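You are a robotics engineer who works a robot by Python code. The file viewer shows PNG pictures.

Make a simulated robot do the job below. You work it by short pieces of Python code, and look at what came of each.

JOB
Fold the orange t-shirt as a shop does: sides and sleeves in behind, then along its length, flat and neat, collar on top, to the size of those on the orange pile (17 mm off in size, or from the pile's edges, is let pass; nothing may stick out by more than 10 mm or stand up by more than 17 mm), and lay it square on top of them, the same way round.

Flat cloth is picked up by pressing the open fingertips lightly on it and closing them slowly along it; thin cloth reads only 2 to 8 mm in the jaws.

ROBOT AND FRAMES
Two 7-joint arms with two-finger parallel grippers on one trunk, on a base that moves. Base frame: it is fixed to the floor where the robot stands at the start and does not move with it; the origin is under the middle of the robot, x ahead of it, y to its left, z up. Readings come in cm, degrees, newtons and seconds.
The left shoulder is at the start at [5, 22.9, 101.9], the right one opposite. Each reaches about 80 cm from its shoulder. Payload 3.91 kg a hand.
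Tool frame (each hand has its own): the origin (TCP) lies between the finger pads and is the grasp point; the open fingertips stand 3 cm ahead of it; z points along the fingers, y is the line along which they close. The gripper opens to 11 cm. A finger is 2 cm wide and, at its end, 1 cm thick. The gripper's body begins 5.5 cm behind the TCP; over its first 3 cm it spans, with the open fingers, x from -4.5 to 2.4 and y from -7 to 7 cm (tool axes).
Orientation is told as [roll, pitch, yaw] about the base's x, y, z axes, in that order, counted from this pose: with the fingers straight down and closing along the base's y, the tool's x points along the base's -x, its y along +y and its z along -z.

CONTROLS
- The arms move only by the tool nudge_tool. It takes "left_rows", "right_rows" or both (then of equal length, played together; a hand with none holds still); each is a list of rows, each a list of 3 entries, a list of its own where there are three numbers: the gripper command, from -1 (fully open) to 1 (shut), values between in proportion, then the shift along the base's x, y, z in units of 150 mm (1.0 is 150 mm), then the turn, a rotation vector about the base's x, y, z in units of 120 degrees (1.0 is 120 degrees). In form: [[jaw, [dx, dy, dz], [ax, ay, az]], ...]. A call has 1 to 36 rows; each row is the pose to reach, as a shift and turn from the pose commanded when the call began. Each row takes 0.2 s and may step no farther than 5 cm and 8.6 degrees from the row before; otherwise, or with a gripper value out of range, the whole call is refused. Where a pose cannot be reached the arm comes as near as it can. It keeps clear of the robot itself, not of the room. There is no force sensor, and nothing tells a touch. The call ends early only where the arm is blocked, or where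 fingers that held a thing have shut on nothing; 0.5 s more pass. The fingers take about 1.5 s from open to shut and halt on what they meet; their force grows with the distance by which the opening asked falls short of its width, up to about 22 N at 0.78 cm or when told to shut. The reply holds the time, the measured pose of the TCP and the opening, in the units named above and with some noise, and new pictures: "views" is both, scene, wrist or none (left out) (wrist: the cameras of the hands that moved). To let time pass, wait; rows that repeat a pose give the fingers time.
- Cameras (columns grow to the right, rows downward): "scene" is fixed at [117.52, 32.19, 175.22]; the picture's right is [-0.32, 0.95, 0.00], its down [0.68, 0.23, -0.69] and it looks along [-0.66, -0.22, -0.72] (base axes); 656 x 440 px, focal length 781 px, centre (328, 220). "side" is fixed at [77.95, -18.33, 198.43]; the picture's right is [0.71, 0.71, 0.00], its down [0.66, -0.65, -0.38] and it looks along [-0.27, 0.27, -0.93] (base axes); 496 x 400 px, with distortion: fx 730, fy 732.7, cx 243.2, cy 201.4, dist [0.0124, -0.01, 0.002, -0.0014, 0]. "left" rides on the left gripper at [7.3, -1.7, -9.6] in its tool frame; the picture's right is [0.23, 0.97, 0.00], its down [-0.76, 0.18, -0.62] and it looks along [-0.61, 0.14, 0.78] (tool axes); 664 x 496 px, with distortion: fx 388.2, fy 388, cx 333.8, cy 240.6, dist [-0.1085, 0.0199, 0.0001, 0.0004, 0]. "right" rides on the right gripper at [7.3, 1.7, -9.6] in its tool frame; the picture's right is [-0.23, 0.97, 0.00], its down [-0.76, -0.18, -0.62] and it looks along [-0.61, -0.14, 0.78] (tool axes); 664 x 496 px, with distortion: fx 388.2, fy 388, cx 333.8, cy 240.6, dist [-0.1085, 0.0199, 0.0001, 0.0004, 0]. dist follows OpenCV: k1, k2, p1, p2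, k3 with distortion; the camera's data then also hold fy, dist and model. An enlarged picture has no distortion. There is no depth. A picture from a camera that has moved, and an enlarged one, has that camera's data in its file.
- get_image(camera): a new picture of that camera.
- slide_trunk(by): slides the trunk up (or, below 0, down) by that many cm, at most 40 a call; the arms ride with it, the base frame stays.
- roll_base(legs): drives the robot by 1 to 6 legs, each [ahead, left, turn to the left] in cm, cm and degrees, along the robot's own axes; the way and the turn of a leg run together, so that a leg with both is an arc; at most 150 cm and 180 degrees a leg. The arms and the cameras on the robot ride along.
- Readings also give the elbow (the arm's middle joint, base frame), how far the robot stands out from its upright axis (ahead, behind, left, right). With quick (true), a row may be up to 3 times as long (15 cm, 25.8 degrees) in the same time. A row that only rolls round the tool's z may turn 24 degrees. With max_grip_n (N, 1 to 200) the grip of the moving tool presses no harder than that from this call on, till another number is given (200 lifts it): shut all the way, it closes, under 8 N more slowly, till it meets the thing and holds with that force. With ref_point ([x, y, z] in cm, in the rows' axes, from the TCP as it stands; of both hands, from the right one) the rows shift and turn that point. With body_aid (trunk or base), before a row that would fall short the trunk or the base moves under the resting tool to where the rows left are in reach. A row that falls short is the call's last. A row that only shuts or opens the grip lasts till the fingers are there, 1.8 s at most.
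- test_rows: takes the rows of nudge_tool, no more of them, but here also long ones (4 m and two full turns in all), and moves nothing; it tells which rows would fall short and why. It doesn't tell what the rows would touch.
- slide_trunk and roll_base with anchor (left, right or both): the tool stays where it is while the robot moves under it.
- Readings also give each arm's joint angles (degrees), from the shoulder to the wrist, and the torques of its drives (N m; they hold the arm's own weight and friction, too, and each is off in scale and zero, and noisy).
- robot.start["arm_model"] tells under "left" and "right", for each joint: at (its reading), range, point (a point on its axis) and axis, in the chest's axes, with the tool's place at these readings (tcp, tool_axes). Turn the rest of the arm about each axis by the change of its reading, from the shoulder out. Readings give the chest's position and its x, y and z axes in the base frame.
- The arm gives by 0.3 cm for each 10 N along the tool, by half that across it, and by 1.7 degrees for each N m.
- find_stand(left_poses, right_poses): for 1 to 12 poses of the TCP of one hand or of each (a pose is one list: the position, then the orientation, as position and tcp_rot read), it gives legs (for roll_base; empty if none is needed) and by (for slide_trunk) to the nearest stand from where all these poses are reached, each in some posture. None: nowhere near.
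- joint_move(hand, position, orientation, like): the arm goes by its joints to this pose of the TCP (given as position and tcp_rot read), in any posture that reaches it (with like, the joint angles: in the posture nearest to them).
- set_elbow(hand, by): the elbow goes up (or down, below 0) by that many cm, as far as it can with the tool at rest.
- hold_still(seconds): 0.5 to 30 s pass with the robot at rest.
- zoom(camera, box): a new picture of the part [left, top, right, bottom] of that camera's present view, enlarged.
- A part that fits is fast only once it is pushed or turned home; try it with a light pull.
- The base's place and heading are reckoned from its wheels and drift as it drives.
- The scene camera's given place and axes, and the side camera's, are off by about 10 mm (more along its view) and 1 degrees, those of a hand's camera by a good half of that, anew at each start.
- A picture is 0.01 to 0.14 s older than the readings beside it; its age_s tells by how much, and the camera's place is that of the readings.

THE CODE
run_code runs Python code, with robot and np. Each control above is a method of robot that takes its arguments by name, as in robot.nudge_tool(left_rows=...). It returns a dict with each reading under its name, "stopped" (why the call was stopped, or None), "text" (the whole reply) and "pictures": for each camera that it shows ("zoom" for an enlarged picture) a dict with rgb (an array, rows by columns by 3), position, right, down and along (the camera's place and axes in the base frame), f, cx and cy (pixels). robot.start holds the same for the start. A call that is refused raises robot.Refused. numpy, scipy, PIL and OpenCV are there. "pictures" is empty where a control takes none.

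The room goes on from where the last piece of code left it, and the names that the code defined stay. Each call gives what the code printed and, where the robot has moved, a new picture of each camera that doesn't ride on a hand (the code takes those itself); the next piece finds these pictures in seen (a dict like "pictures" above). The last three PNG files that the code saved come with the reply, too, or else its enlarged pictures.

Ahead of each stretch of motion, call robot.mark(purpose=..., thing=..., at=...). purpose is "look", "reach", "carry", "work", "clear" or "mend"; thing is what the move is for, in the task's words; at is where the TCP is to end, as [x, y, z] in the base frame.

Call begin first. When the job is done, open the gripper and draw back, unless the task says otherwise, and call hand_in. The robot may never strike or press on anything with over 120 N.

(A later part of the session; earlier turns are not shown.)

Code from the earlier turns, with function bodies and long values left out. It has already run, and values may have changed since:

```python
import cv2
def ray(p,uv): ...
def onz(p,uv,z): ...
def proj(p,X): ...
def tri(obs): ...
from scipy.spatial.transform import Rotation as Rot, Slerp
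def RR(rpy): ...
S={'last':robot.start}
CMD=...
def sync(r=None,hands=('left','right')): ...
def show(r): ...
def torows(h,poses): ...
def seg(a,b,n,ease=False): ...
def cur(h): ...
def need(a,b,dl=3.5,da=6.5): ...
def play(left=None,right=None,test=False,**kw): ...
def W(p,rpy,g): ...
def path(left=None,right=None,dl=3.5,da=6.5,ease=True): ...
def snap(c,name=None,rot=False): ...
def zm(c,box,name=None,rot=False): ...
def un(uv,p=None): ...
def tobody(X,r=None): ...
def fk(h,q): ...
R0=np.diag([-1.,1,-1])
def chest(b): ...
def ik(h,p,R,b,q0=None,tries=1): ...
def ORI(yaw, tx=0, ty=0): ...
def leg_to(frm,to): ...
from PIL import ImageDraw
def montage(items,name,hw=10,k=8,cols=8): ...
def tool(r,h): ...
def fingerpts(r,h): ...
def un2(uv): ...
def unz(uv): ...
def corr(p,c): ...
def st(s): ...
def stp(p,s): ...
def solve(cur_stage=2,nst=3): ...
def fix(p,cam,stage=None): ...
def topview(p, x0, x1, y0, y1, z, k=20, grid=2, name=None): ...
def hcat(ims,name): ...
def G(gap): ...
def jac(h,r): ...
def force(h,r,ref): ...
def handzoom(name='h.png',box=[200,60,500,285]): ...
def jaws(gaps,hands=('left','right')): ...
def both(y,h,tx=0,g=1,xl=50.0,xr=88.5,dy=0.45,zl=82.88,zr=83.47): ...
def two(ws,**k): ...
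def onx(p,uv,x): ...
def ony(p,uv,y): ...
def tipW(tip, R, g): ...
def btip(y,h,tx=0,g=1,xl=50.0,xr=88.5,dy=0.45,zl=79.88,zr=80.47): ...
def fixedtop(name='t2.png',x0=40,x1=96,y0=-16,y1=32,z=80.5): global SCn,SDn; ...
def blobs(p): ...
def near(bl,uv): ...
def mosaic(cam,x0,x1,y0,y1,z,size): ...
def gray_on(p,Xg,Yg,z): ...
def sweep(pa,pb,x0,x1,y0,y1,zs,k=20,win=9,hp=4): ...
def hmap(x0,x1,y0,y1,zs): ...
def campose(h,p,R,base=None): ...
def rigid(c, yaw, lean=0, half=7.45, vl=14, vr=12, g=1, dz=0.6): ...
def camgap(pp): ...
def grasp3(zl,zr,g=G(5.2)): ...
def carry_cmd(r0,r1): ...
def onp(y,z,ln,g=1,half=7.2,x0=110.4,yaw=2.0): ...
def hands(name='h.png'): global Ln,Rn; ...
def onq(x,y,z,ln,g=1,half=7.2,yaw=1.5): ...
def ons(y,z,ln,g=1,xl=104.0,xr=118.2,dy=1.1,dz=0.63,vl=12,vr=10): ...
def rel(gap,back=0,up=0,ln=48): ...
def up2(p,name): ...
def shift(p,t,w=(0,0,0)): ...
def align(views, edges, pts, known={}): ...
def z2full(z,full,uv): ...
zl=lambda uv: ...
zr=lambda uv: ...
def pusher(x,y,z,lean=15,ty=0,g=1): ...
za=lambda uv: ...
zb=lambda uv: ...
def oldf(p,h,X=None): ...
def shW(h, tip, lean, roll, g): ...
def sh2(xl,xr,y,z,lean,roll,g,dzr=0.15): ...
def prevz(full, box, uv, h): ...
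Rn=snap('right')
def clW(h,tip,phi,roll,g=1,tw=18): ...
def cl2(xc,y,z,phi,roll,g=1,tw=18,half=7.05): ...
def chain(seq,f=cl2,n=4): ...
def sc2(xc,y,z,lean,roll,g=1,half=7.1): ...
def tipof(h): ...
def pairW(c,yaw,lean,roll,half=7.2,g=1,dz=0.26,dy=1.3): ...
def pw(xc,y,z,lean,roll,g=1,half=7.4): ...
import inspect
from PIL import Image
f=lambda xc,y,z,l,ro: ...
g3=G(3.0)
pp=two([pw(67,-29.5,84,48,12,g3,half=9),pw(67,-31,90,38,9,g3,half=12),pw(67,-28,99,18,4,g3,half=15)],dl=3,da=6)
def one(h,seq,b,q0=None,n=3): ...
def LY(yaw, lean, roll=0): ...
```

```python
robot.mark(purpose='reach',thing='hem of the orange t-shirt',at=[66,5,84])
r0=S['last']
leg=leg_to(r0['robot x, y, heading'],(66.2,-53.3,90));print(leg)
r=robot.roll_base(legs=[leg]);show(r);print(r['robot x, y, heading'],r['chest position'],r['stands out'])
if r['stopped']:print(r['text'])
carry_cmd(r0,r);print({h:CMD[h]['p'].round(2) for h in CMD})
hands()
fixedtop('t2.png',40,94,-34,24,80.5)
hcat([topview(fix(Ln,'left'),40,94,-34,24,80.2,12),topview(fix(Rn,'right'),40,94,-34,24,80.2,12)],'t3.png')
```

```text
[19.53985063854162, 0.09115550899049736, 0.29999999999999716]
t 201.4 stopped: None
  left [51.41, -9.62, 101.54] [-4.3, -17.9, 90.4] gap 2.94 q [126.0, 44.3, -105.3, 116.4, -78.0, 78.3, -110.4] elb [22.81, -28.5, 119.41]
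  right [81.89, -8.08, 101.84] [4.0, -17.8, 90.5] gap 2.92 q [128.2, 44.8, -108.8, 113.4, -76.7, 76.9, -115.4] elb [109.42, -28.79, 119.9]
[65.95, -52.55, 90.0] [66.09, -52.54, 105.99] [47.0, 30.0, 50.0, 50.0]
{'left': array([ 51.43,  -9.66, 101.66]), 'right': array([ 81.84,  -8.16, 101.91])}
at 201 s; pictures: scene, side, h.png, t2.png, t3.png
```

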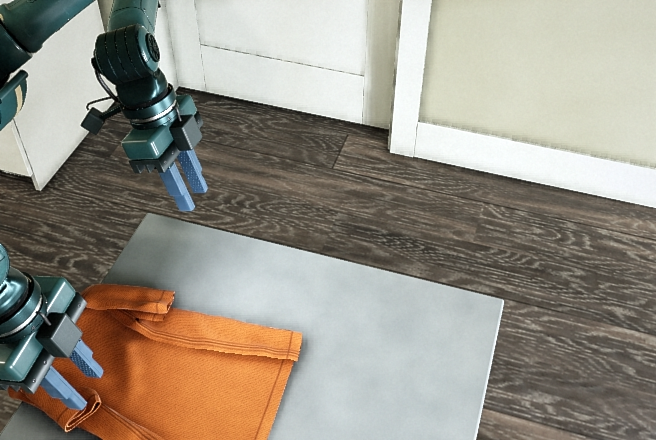

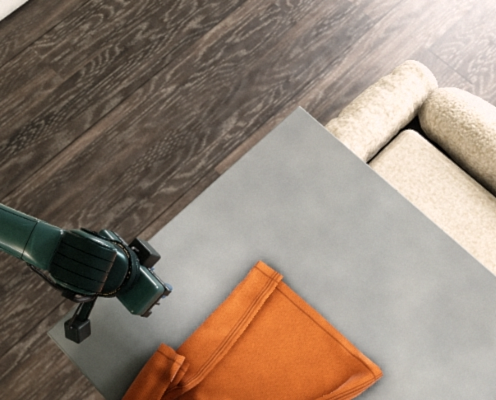

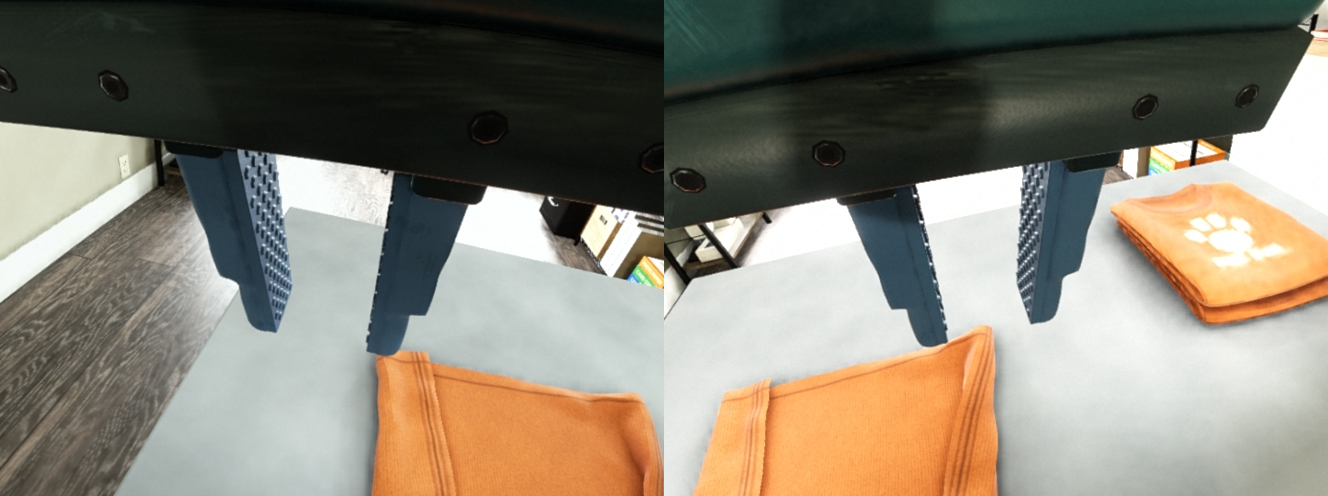

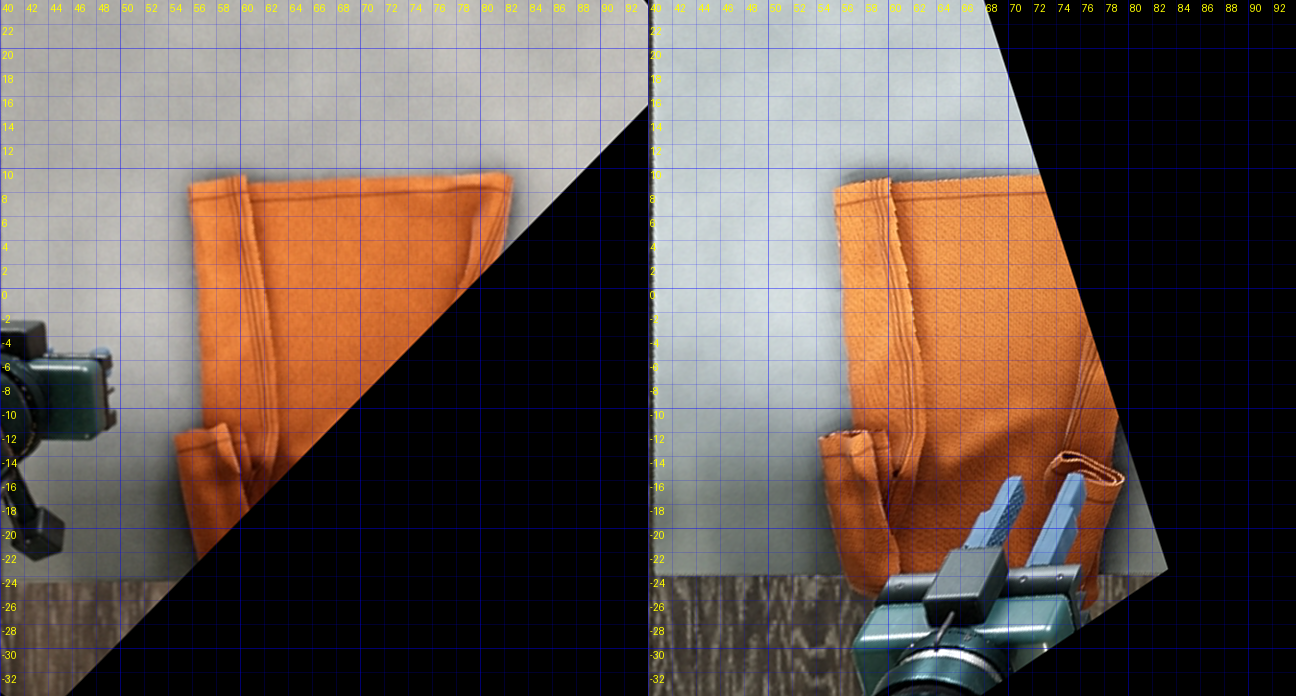

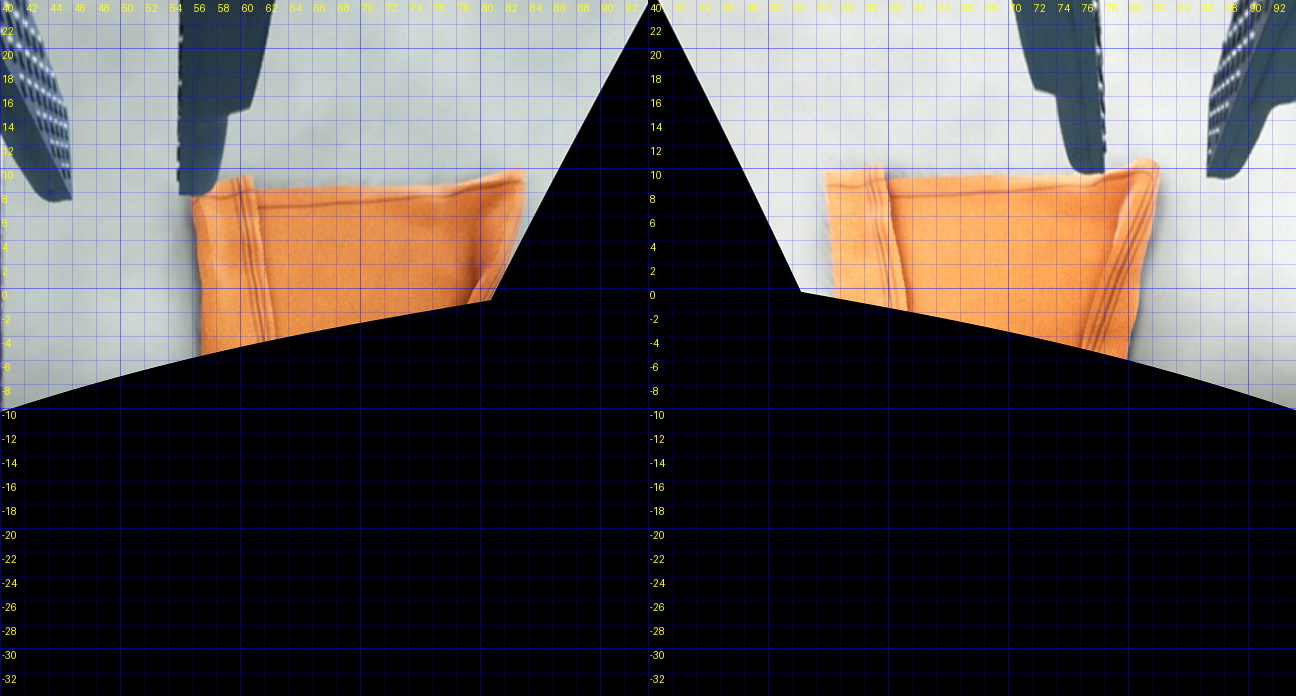

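```python
g45=G(4.5)
Rh=LY(0,20)
pp=path(left=[tipW([63,2,87],Rh,g45),tipW([67,4.6,82.5],Rh,g45),tipW([67,4.8,81.0],Rh,g45)],right=[tipW([82,-8,96],LY(0,12),g45),tipW([81.5,-8.3,94],LY(0,8),g45),tipW([81.3,-8.5,93],LY(0,6),g45)],dl=3)
r=play(**pp);ref=r
for z in(80.4,80.15,79.95,79.8):
    r=play(left=[tipW([67,4.8,z],Rh,g45)])
    f=force('left',r,ref);print(z,f,tipof('left'))
    if abs(f[2])>3.5:break
hands()
```

```text
t 204.8 stopped: None
  left [66.95, 3.64, 83.88] [-0.4, -20.1, 89.9] gap 4.54 q [100.3, 5.6, -113.5, 74.8, -93.5, 63.5, -108.2] elb [41.9, -17.0, 110.71]
  right [81.28, -8.99, 96.09] [0.1, -6.0, 90.2] gap 4.52 q [121.0, 39.8, -111.2, 109.4, -73.3, 79.6, -115.5] elb [107.3, -25.69, 118.19]
t 205.5 stopped: None
  left [66.98, 3.57, 83.29] [-0.4, -20.1, 89.9] gap 4.54 q [99.7, 5.5, -113.9, 74.9, -94.0, 63.0, -107.8] elb [41.9, -17.0, 110.39]
  right [81.34, -8.91, 96.05] [0.1, -6.0, 90.2] gap 4.52 q [121.0, 39.8, -111.2, 109.3, -73.3, 79.6, -115.6] elb [107.3, -25.69, 118.19]
80.4 [-0.8 -1.1  0.6] [67.   4.8 80.4]
t 206.4 stopped: None
  left [66.94, 3.65, 83.05] [-0.4, -20.1, 89.9] gap 4.44 q [99.5, 5.5, -114.0, 74.7, -94.2, 62.8, -107.8] elb [41.91, -17.0, 110.3]
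  right [81.34, -8.91, 96.04] [0.1, -6.0, 90.2] gap 4.52 q [121.0, 39.8, -111.2, 109.3, -73.3, 79.6, -115.6] elb [107.3, -25.69, 118.19]
80.15 [-0.3  0.5  0.6] [67.    4.8  80.15]
t 206.9 stopped: None
  left [66.92, 3.63, 82.94] [-0.5, -20.2, 90.0] gap 4.43 q [99.3, 5.4, -114.0, 74.6, -94.3, 62.7, -107.7] elb [42.0, -17.0, 110.2]
  right [81.34, -8.92, 96.05] [0.1, -6.0, 90.2] gap 4.52 q [121.0, 39.8, -111.2, 109.3, -73.3, 79.6, -115.6] elb [107.3, -25.69, 118.19]
79.95 [-1.9 -1.1  3.2] [67.    4.8  79.95]
t 207.1 stopped: None
  left [66.92, 3.62, 82.92] [-0.5, -20.2, 90.0] gap 4.43 q [99.3, 5.4, -114.1, 74.6, -94.4, 62.7, -107.7] elb [42.0, -17.0, 110.2]
  right [81.34, -8.92, 96.05] [0.1, -6.0, 90.2] gap 4.52 q [121.0, 39.8, -111.2, 109.3, -73.3, 79.6, -115.6] elb [107.3, -25.69, 118.19]
79.8 [-2.4 -1.9  5.5] [67.   4.8 79.8]
at 207 s; pictures: scene, side, h.png
```

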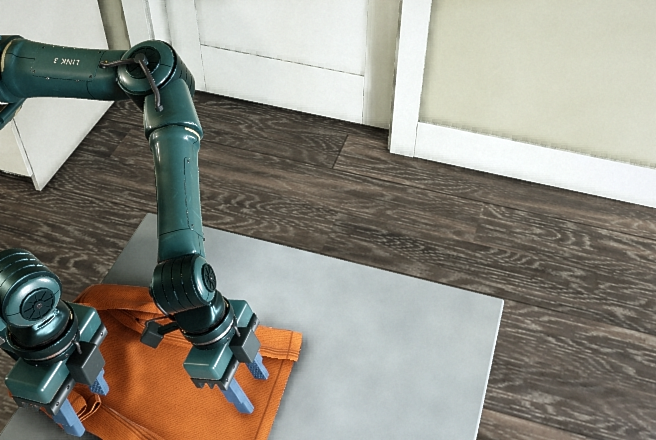

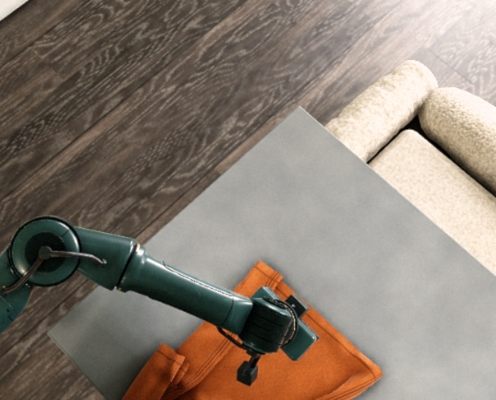

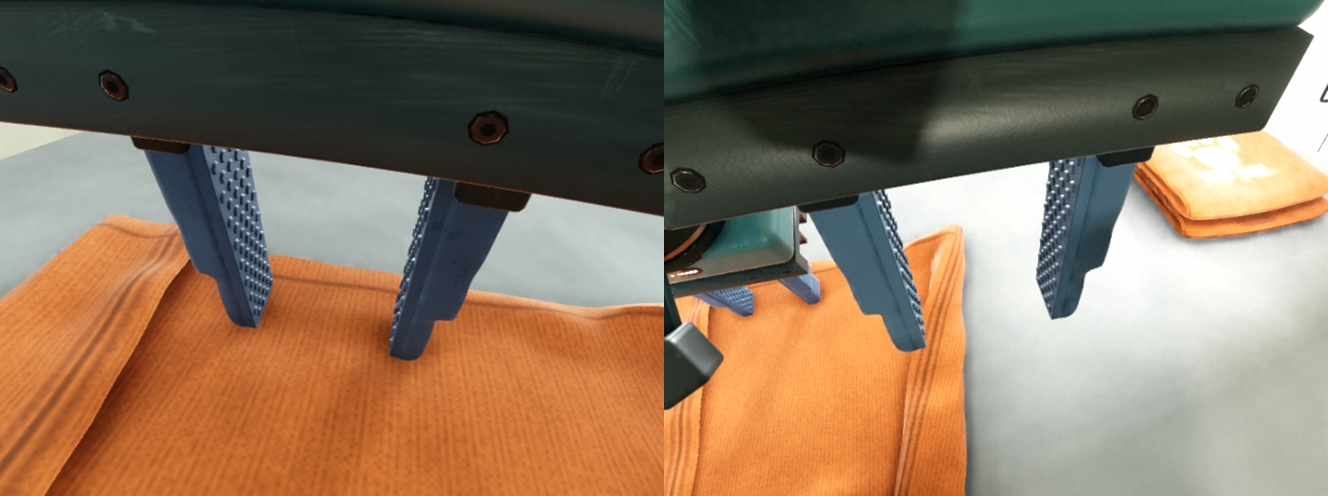

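```python
robot.mark(purpose='work',thing='orange t-shirt: draw it back onto the table by its hem',at=[67,10.7,83])
pp=path(left=[tipW([67,11.9,79.82],Rh,g45)],dl=0.9)
print(len(pp['left']))
r=play(**pp);print(force('left',r,ref))
hands()
fixedtop('t2.png',40,94,-34,24,80.5)
```

```text
8
t 209.0 stopped: None
  left [66.99, 10.57, 82.9] [-0.4, -20.1, 89.9] gap 4.44 q [93.4, -2.3, -111.0, 48.8, -89.5, 63.6, -126.1] elb [46.2, -16.78, 107.1]
  right [81.34, -8.94, 96.07] [0.1, -6.0, 90.2] gap 4.52 q [121.0, 39.8, -111.2, 109.3, -73.3, 79.6, -115.6] elb [107.3, -25.69, 118.19]
[-0.3 -0.3  2.2]
at 209 s; pictures: scene, side, h.png, t2.png
```

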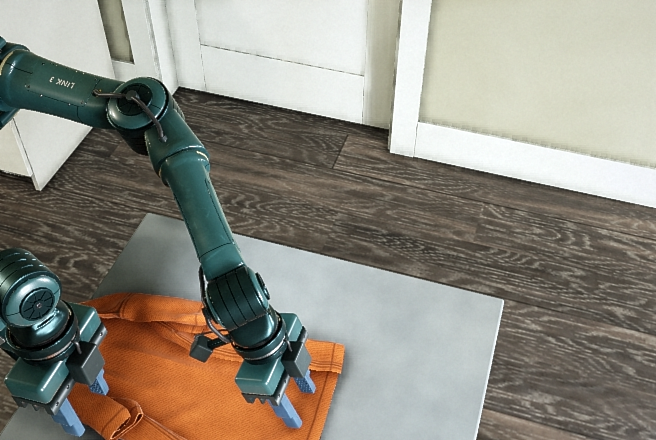

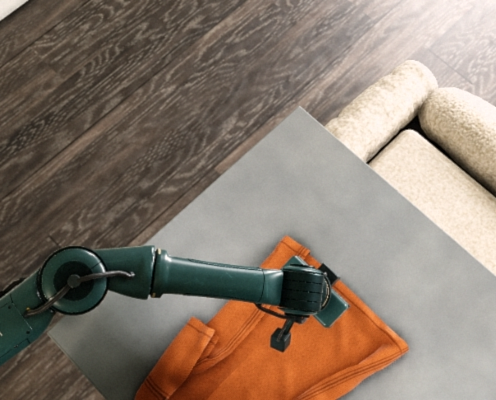

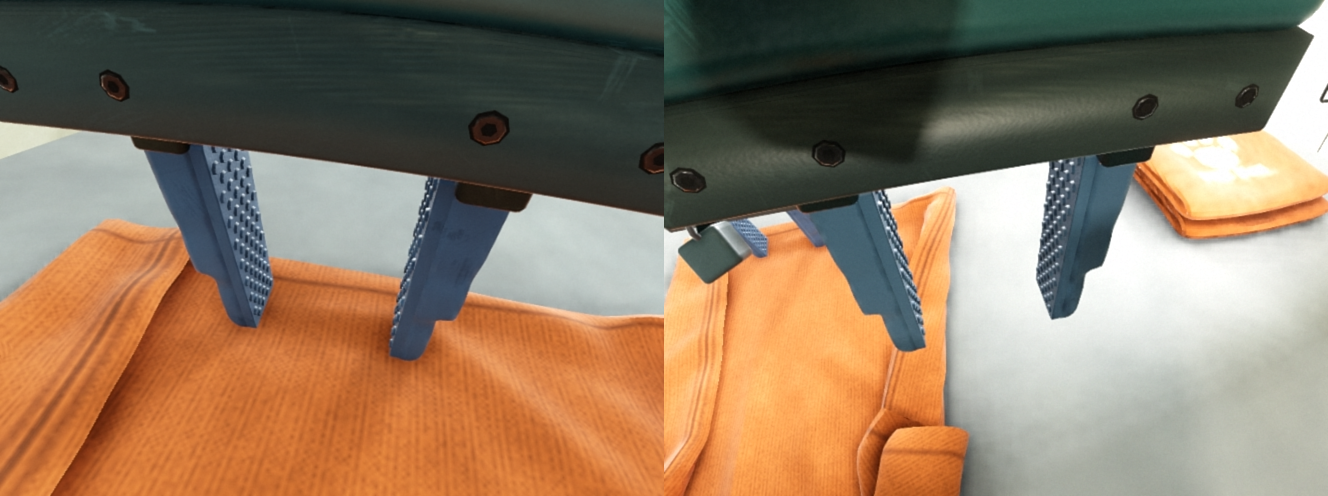

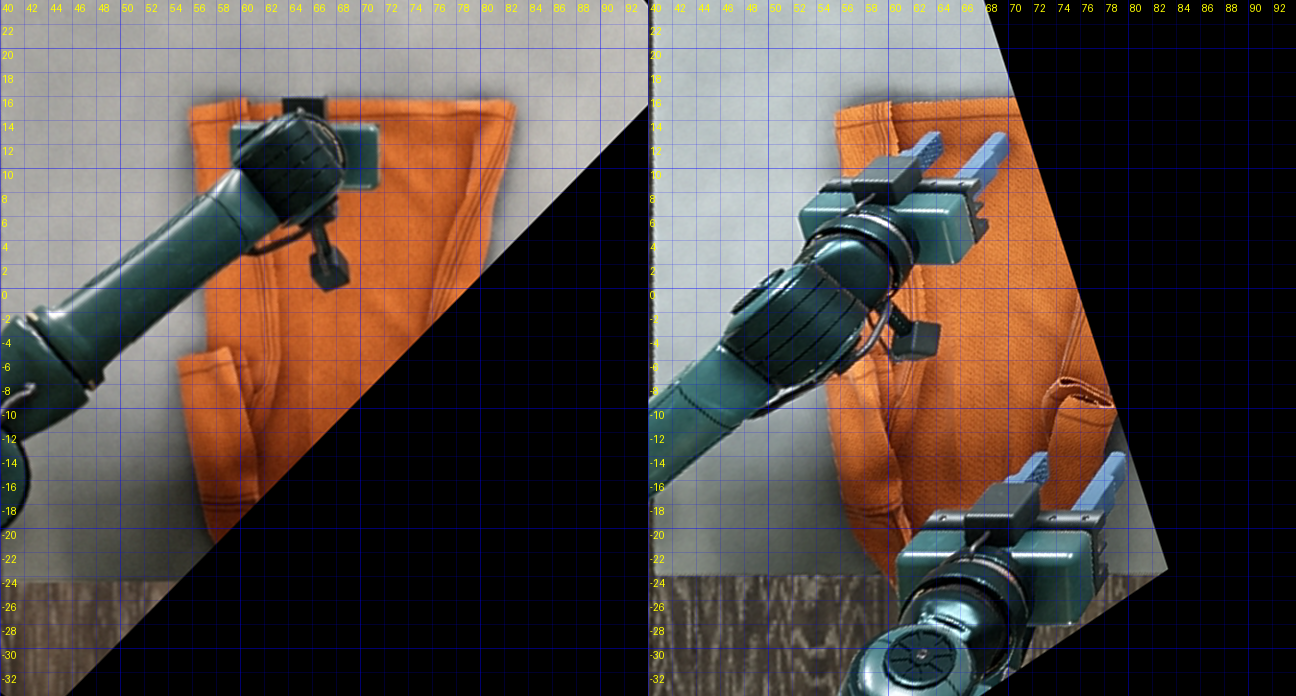

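```python
robot.mark(purpose='reach',thing='sleeves of the orange t-shirt',at=[58,-9,90])
g5=G(5.5)
pp=path(left=[tipW([66.5,10.5,83.5],Rh,g45),tipW([62,0,88],LY(0,14),g5),tipW([58,-10,88.5],LY(0,8),g5)],right=[tipW([81,-9,92.5],LY(0,6),g45),tipW([80,-11,90.5],LY(0,7),g5),tipW([78.5,-12,89.5],LY(0,8),g5)],dl=3)
r=play(**pp)
hands()
fixedtop('t2.png',46,86,-32,8,82)
Image.fromarray(SDn['rgb']).save('sd.png')
zl=zm('side',[110,290,250,400],'zs.png')
```

```text
t 211.9 stopped: None
  left [57.99, -10.55, 91.59] [-0.2, -8.1, 89.8] gap 5.27 q [113.3, 29.1, -108.1, 111.3, -81.2, 75.3, -101.3] elb [29.7, -21.8, 116.39]
  right [78.5, -12.53, 92.57] [0.1, -7.9, 90.2] gap 5.52 q [120.0, 37.3, -113.2, 118.8, -78.7, 73.6, -103.7] elb [106.21, -24.81, 118.11]
at 212 s; pictures: scene, side, t2.png, sd.png, zs.png
```

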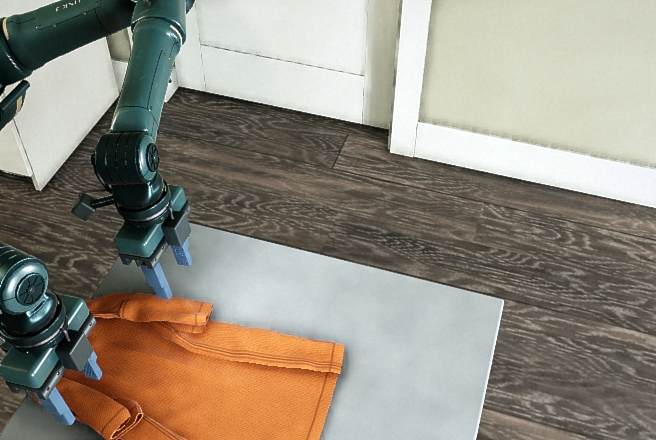

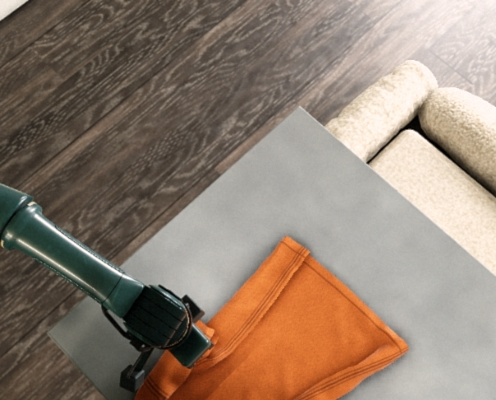

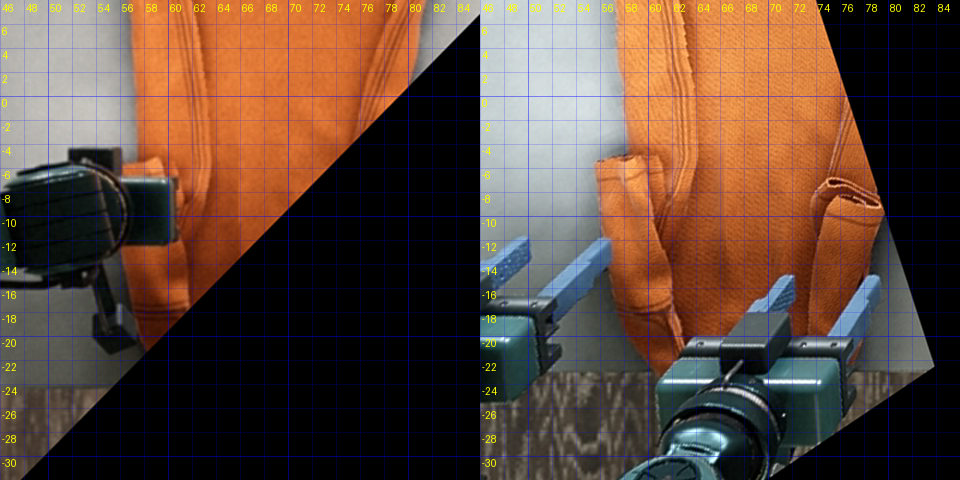

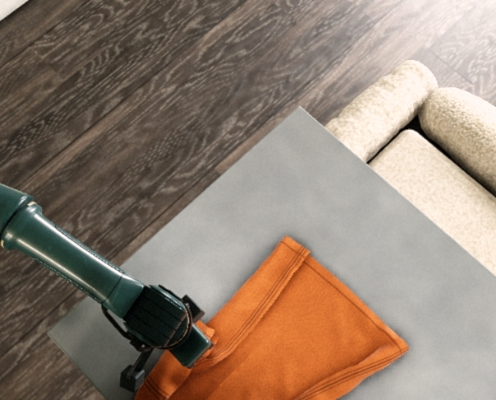

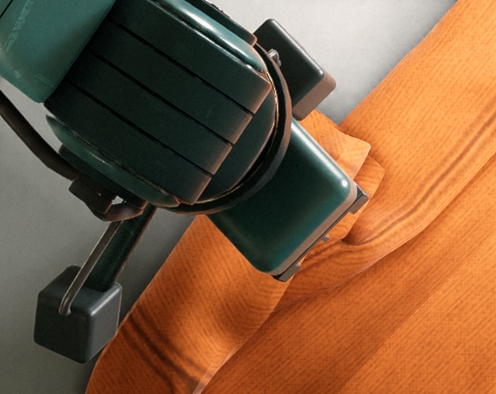

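```python
hands()
Z1=zm('scene',[150,285,240,345],'z1.png');Z2=zm('scene',[75,380,165,440],'z2.png')
hcat([Image.open('z1.png'),Image.open('z2.png')],'z.png')
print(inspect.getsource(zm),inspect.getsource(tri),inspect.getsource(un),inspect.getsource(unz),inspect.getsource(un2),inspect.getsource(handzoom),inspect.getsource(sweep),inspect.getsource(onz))
hands()
```

```text
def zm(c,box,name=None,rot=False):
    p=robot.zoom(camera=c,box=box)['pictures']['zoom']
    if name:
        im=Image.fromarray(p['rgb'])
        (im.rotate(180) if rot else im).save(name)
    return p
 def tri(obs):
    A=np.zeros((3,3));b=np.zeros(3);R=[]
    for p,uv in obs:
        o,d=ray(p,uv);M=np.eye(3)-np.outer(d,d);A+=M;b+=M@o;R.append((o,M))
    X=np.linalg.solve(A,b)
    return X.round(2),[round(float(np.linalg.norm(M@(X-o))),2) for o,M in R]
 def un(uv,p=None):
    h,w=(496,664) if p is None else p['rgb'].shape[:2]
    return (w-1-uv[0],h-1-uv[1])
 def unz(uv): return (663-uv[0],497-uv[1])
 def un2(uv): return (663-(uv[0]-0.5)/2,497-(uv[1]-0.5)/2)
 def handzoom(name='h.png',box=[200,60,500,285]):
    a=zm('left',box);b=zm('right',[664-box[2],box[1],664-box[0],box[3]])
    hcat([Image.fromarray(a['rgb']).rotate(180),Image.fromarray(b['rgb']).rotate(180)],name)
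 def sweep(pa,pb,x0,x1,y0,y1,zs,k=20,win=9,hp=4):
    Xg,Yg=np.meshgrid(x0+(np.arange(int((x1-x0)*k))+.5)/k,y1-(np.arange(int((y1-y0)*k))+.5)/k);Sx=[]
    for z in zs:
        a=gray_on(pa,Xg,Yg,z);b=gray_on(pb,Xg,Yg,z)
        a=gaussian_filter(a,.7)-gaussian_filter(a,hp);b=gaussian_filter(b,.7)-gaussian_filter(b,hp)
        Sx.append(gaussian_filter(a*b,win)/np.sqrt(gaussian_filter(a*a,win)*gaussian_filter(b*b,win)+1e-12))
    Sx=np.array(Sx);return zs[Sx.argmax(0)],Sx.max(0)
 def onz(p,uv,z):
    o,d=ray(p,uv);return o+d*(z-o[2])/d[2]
at 212 s; pictures: z2.png, z.png, h.png
```

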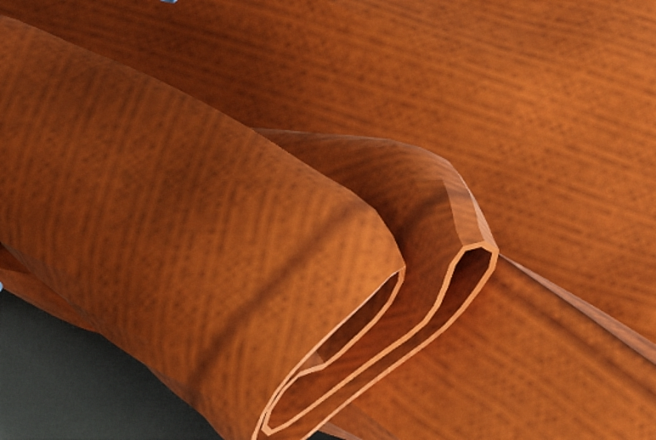

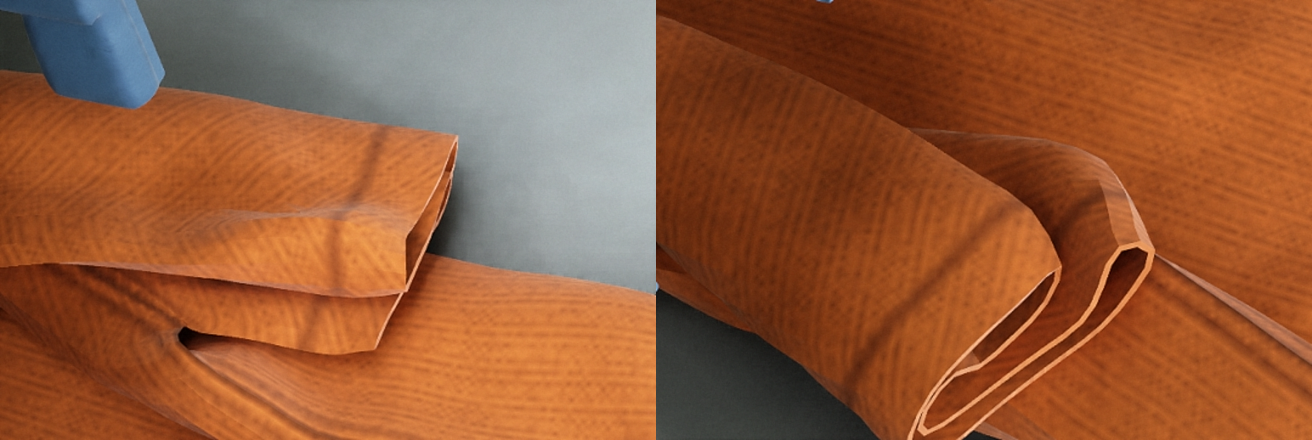

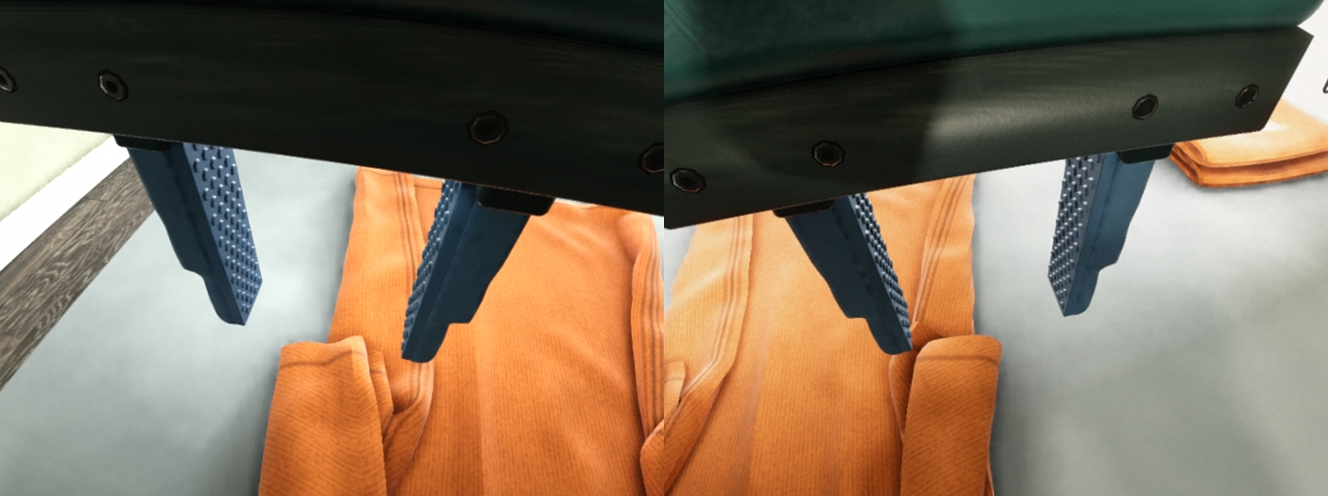

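```python
ZL=zm('left',[230,40,430,190]);ZR=zm('right',[290,40,490,190])
hcat([Image.fromarray(ZL['rgb']).rotate(180),Image.fromarray(ZR['rgb']).rotate(180)],'h.png');print(ZL['rgb'].shape)
ZS=zl
```

```text
(498, 664, 3)
at 212 s; pictures: h.png
```

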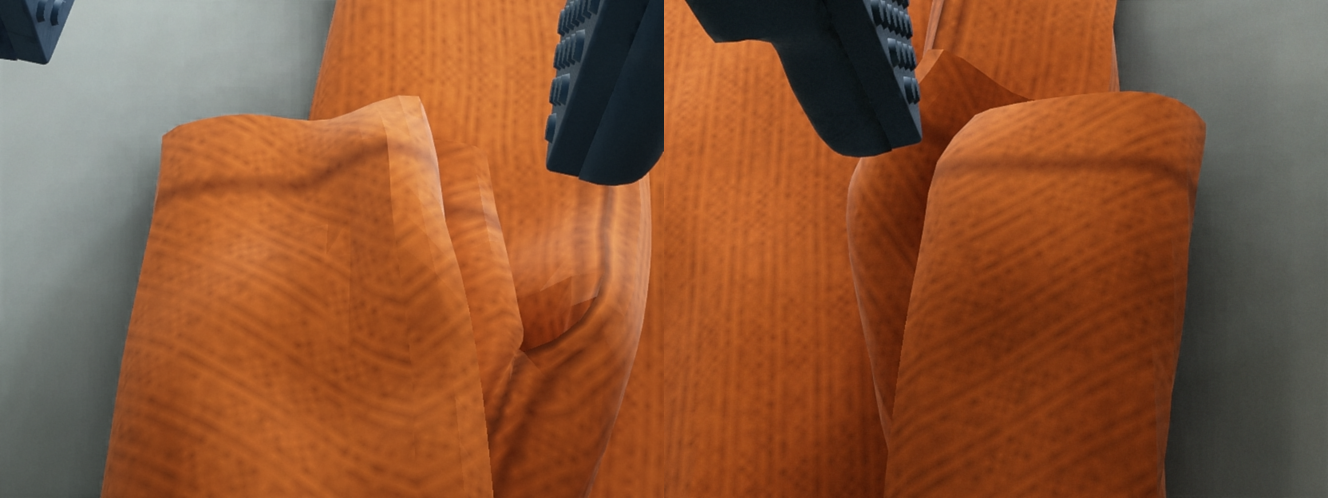

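```python
zl_=fix(ZL,'left');zr_=fix(ZR,'right');z1=fix(Z1,'scene');z2=fix(Z2,'scene')
# alignment of the hand cameras to the fixed frame, from the hem
def T(a,ua,b,ub): return tri([(a,unz(ua)),(b,ub)])
for n,ua,ub in[('apex',(400,96),(406,233)),('apex2',(420,97),(406,233)),('edge low',(428,125),(405,291)),('lower corner',(485,152),(377,348)),('outer',(175,128),(457,136)),('outer2',(163,137),(457,136)),('armpit',(520,348),(183,330))]:
    print('L',n,T(zl_,ua,z1,ub))
for n,ua,ub in[('tip',(311,113),(403,268)),('tip2',(335,104),(403,268)),('lower',(272,50),(482,243)),('outer',(539,118),(250,437))]:
    print('R',n,T(zr_,ua,z2,ub))
# where the fingertips are seen by the scene camera against their readings
print(tipof('left'),tipof('right'))
for h,Z in(('left',z1),('right',z2)):
    Rm=CMD[h]['R'].as_matrix()@R0;gap=S['last'][h+'_finger_gap']
    for s in(-1,1):
        for xx in(-1,1):
            P=np.array(S['last'][h+'_position'])+Rm@[xx,s*gap/2,3];print(h,P.round(1),proj(Z,P[None])[0].round(0),proj(fix(SCn,'scene'),P[None])[0].round(1))
```

```text
L apex (array([58.52, -5.6 , 81.95]), [0.42, 0.42])
L apex2 (array([58.76, -5.58, 82.12]), [0.55, 0.55])
L edge low (array([59.13, -5.43, 80.97]), [0.36, 0.36])
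L lower corner (array([60.26, -5.54, 80.59]), [0.3, 0.3])
L outer (array([54.72, -6.2 , 80.28]), [0.24, 0.24])
L outer2 (array([54.52, -6.29, 80.04]), [0.22, 0.22])
L armpit (array([61.2 , -9.2 , 80.99]), [0.23, 0.23])
R tip (array([75.87, -8.08, 82.35]), [0.11, 0.11])
R tip2 (array([76.15, -8.04, 82.54]), [0.08, 0.08])
R lower (array([75.28, -6.8 , 82.8 ]), [0.03, 0.03])
R outer (array([79.73, -9.13, 82.28]), [0.02, 0.02])
[ 58.  -10.   88.5] [ 78.5 -12.   89.5]
left [60.6 -9.1 88.8] [131.  72.] [168.  294.7]
left [ 60.6 -11.1  88.5] [38. 56.] [155.2 292.4]
left [55.4 -9.1 88.8] [ 251. -133.] [184.4 266.6]
left [ 55.4 -11.1  88.5] [ 160. -148.] [171.9 264.5]
right [ 81.3 -11.1  89.7] [  3. 265.] [ 75.4 416. ]
right [ 81.3 -13.1  89.5] [-99. 240.] [ 61.4 412.6]
right [ 75.7 -11.1  89.7] [171. -13.] [ 98.5 377.9]
right [ 75.7 -13.1  89.5] [ 72. -35.] [ 84.8 374.9]
at 212 s; pictures: none, as the robot has not moved
```

```python
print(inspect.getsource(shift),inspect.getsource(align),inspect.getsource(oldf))
def drawfing(h,cam,box,off=(0,0,0),name=None,r=None):
    r=r or S['last'];Z=fix(zm(cam,box),cam);I=Image.fromarray(Z['rgb']);d=ImageDraw.Draw(I)
    Rm=RR(r[h+'_tcp_rot']).as_matrix()@R0;gap=r[h+'_finger_gap'];p=np.array(r[h+'_position'])+off
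    for s in(-1,1):
        Q=np.array([p+Rm@[xx,s*gap/2,zz] for xx,zz in((-1,0),(-1,3),(1,3),(1,0))]);uv=proj(Z,Q)
        d.line([tuple(u) for u in uv],fill=(255,255,0))
        Q=np.array([p+Rm@[xx,s*(gap/2+yy),3] for xx,yy in((-1,0),(-1,1),(1,1),(1,0))]);uv=proj(Z,Q)
        d.line([tuple(u) for u in uv],fill=(0,255,0))
    return I
hcat([drawfing('left','scene',[120,240,225,310],(0,0.65,0.17)),drawfing('right','scene',[25,360,130,430],(0,0,-0.5))],'z.png')
```

```text
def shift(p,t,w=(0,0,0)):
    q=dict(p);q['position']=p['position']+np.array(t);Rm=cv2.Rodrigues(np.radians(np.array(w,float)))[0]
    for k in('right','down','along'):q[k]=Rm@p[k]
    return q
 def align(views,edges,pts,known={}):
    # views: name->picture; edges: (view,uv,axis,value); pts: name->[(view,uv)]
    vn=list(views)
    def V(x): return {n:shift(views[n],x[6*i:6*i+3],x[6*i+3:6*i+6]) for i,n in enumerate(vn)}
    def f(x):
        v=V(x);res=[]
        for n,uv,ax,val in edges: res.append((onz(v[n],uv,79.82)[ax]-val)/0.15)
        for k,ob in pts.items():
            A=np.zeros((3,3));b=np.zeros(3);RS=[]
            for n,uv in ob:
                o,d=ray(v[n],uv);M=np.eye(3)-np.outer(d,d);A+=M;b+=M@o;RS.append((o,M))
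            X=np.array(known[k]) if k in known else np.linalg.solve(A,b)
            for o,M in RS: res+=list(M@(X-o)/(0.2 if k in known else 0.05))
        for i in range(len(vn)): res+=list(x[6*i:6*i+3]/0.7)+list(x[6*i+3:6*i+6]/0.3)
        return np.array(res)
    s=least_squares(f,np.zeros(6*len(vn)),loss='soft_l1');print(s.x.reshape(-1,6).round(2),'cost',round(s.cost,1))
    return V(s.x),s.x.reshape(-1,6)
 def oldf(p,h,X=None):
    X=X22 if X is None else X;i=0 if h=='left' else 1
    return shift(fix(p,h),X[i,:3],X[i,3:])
at 212 s; pictures: z.png
```

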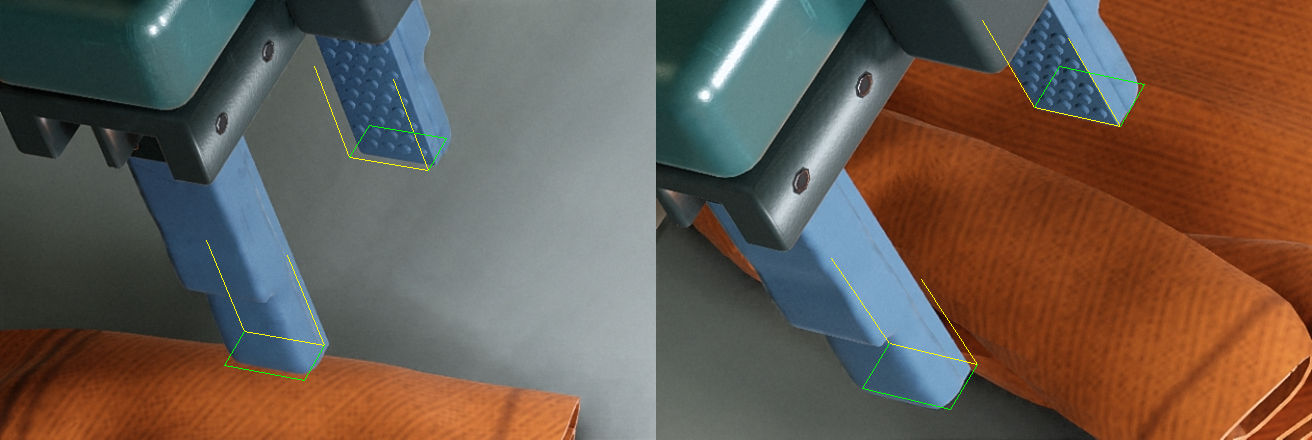

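```python
OFF={'left':np.array([0,0.8,0.25]),'right':np.array([0,0,-0.5])}
zl_=shift(fix(ZL,'left'),OFF['left']);zr_=shift(fix(ZR,'right'),OFF['right'])
for n,ua,ub in[('apex',(400,96),(406,233)),('apex2',(420,97),(406,233)),('edge low',(428,125),(405,291)),('edge low',(435,160),(405,291)),('lower corner',(485,152),(377,348)),('outer',(175,128),(457,136)),('outer2',(163,137),(457,136)),('armpit',(520,348),(183,330))]:
    print('L',n,T(zl_,ua,z1,ub))
for n,ua,ub in[('tip',(311,113),(403,268)),('tip2',(335,104),(403,268)),('lower',(272,50),(482,243)),('outer',(539,118),(250,437))]:
    print('R',n,T(zr_,ua,z2,ub))
# cuff profiles: scene rays cut with the cuff's plane
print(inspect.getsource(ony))
for uv in[(457,136),(445,165),(425,205),(406,233),(405,291),(430,245),(455,180),(377,348),(410,275)]: print('L',uv,ony(z1,uv,-5.0).round(2))
for uv in[(403,268),(380,283),(335,335),(290,378),(262,415),(400,295),(360,340),(315,370),(482,243),(460,250),(440,300),(380,355),(275,432),(497,253),(440,335)]:
    x=ony(z2,uv,-8.0);print('R',uv,x.round(2))
ln=shift(fix(Ln,'left'),OFF['left']);rn=shift(fix(Rn,'right'),OFF['right'])
import matplotlib;matplotlib.use('Agg');import matplotlib.pyplot as plt
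fig,ax=plt.subplots(1,2,figsize=(13,7))
for a,(pa,pb,x0,x1) in zip(ax,((zl_,z1,54,64),(zr_,z2,72,81))):
    Hh,Sc=sweep(pa,pb,x0,x1,-13,-4,np.arange(79.5,85,0.1),k=20,win=6,hp=3)
    im=a.imshow(np.where(Sc>0.3,Hh,np.nan),extent=(x0,x1,-13,-4),cmap='turbo');plt.colorbar(im,ax=a)
plt.savefig('sw.png')
```

```text
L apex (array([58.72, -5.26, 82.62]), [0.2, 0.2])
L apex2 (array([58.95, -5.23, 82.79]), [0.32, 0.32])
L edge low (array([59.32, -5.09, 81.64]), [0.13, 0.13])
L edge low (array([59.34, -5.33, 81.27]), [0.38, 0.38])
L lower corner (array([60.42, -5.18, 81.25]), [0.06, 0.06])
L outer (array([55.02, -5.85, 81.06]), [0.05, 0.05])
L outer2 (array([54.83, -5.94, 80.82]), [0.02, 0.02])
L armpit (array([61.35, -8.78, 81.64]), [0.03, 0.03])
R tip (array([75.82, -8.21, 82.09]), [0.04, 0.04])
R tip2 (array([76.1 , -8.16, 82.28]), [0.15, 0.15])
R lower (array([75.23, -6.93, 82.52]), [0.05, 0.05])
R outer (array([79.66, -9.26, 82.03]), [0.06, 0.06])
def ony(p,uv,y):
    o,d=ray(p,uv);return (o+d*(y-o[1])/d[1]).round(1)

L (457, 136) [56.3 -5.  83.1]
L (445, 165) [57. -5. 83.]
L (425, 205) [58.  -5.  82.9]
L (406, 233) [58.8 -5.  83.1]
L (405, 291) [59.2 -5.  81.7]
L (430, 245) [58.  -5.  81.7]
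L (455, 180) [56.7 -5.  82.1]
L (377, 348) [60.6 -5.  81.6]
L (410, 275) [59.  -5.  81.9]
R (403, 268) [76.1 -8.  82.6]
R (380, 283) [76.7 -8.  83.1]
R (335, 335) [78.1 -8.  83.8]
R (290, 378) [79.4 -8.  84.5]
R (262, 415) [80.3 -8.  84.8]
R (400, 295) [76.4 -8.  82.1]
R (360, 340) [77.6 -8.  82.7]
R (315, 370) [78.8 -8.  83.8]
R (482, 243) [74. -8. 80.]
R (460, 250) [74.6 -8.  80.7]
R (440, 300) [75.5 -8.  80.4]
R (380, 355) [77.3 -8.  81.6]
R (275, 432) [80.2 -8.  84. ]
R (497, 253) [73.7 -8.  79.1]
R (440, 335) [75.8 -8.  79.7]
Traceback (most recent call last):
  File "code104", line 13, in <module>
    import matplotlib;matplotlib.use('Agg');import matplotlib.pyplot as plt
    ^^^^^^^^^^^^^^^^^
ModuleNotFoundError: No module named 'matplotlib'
at 212 s; pictures: none, as the robot has not moved
```

```python
def hmap(pa,pb,x0,x1,y0,y1,z0=79.5,z1=84.5,k=20,win=6,thr=0.3,sc=3,table=True):
    Hh,Sc=sweep(pa,pb,x0,x1,y0,y1,np.arange(z0,z1,0.1),k=k,win=win,hp=3)
    c=cv2.applyColorMap(((Hh-z0)/(z1-z0)*255).astype(np.uint8),cv2.COLORMAP_TURBO)[...,::-1].copy();c[Sc<thr]=0
    I=Image.fromarray(c).resize((c.shape[1]*sc,c.shape[0]*sc),Image.NEAREST);d=ImageDraw.Draw(I)
    for x in np.arange(np.ceil(x0),x1):
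        d.text(((x-x0)*k*sc,0),f'{x:g}',fill=(255,255,255))
        for y in np.arange(np.ceil(y0)+1,y1):
            i=int((y1-y)*k);j=int((x-x0)*k)
            if table and Sc[i,j]>thr: d.text((j*sc,i*sc),f'{Hh[i,j]-80:.1f}',fill=(255,255,255))
    for y in np.arange(np.ceil(y0)+1,y1): d.text((0,(y1-y)*k*sc+10),f'{y:g}',fill=(255,255,0))
    return I
Z2b=fix(zm('scene',[55,370,160,440]),'scene')
ZRb=shift(fix(zm('right',[290,0,490,150]),'right'),OFF['right'])
hcat([hmap(zl_,z1,54,64,-12,-4),hmap(ZRb,Z2b,72,82,-14,-6)],'sw.png')
```

```text
at 212 s; pictures: sw.png
```

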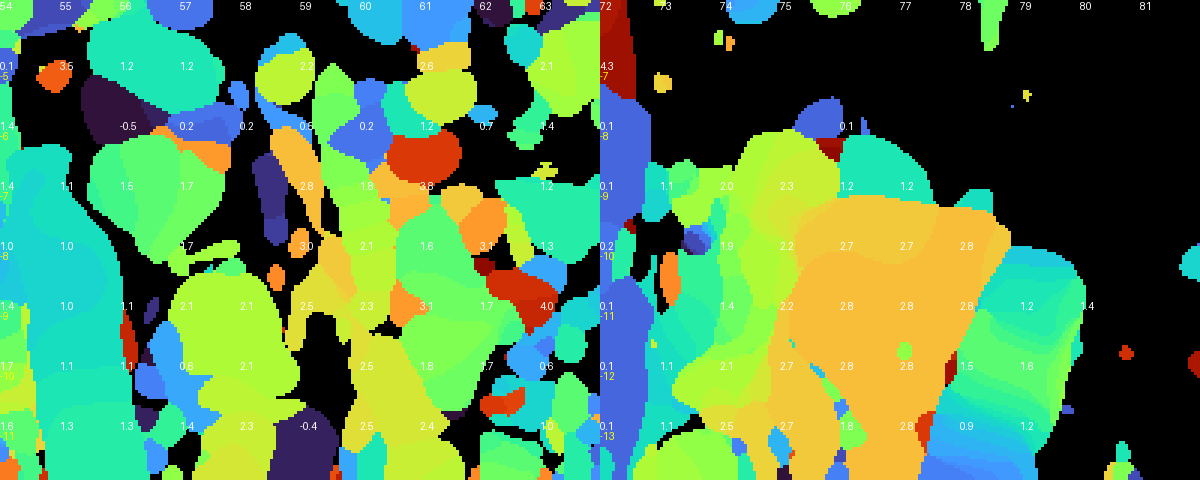

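```python
def ow(h,tip,R,g): return tipW(np.array(tip,float)-OFF[h],R,g)   # fingertip centre given in the fixed frame
RLs=ORI(96,3,-10);RRs=ORI(84,3,3)
g38=G(3.9)
robot.mark(purpose='reach',thing='sleeves of the orange t-shirt',at=[58,-8.3,84.2])
pp=path(left=[ow('left',[58.2,-7.5,84.5],RLs,g38),ow('left',[58.35,-7.3,81.4],RLs,g38)],right=[ow('right',[76.5,-10.9,85],RRs,g38),ow('right',[76.4,-10.8,81.9],RRs,g38)],dl=1.6)
r=play(**pp)
handzoom(box=[170,50,500,297])
hcat([drawfing('left','scene',[130,265,240,340],OFF['left']),drawfing('right','scene',[55,365,165,440],OFF['right'])],'z.png')
```

```text
t 213.3 stopped: None
  left [57.79, -8.36, 84.2] [-10.5, -2.1, 96.3] gap 3.86 q [102.6, 32.5, -111.3, 105.6, -82.8, 62.7, -104.0] elb [27.99, -21.1, 111.21]
  right [76.63, -11.07, 85.49] [3.3, -2.6, 84.0] gap 3.88 q [110.1, 32.9, -116.6, 112.2, -81.6, 66.2, -99.6] elb [104.18, -21.9, 114.39]
at 213 s; pictures: scene, side, h.png, z.png
```

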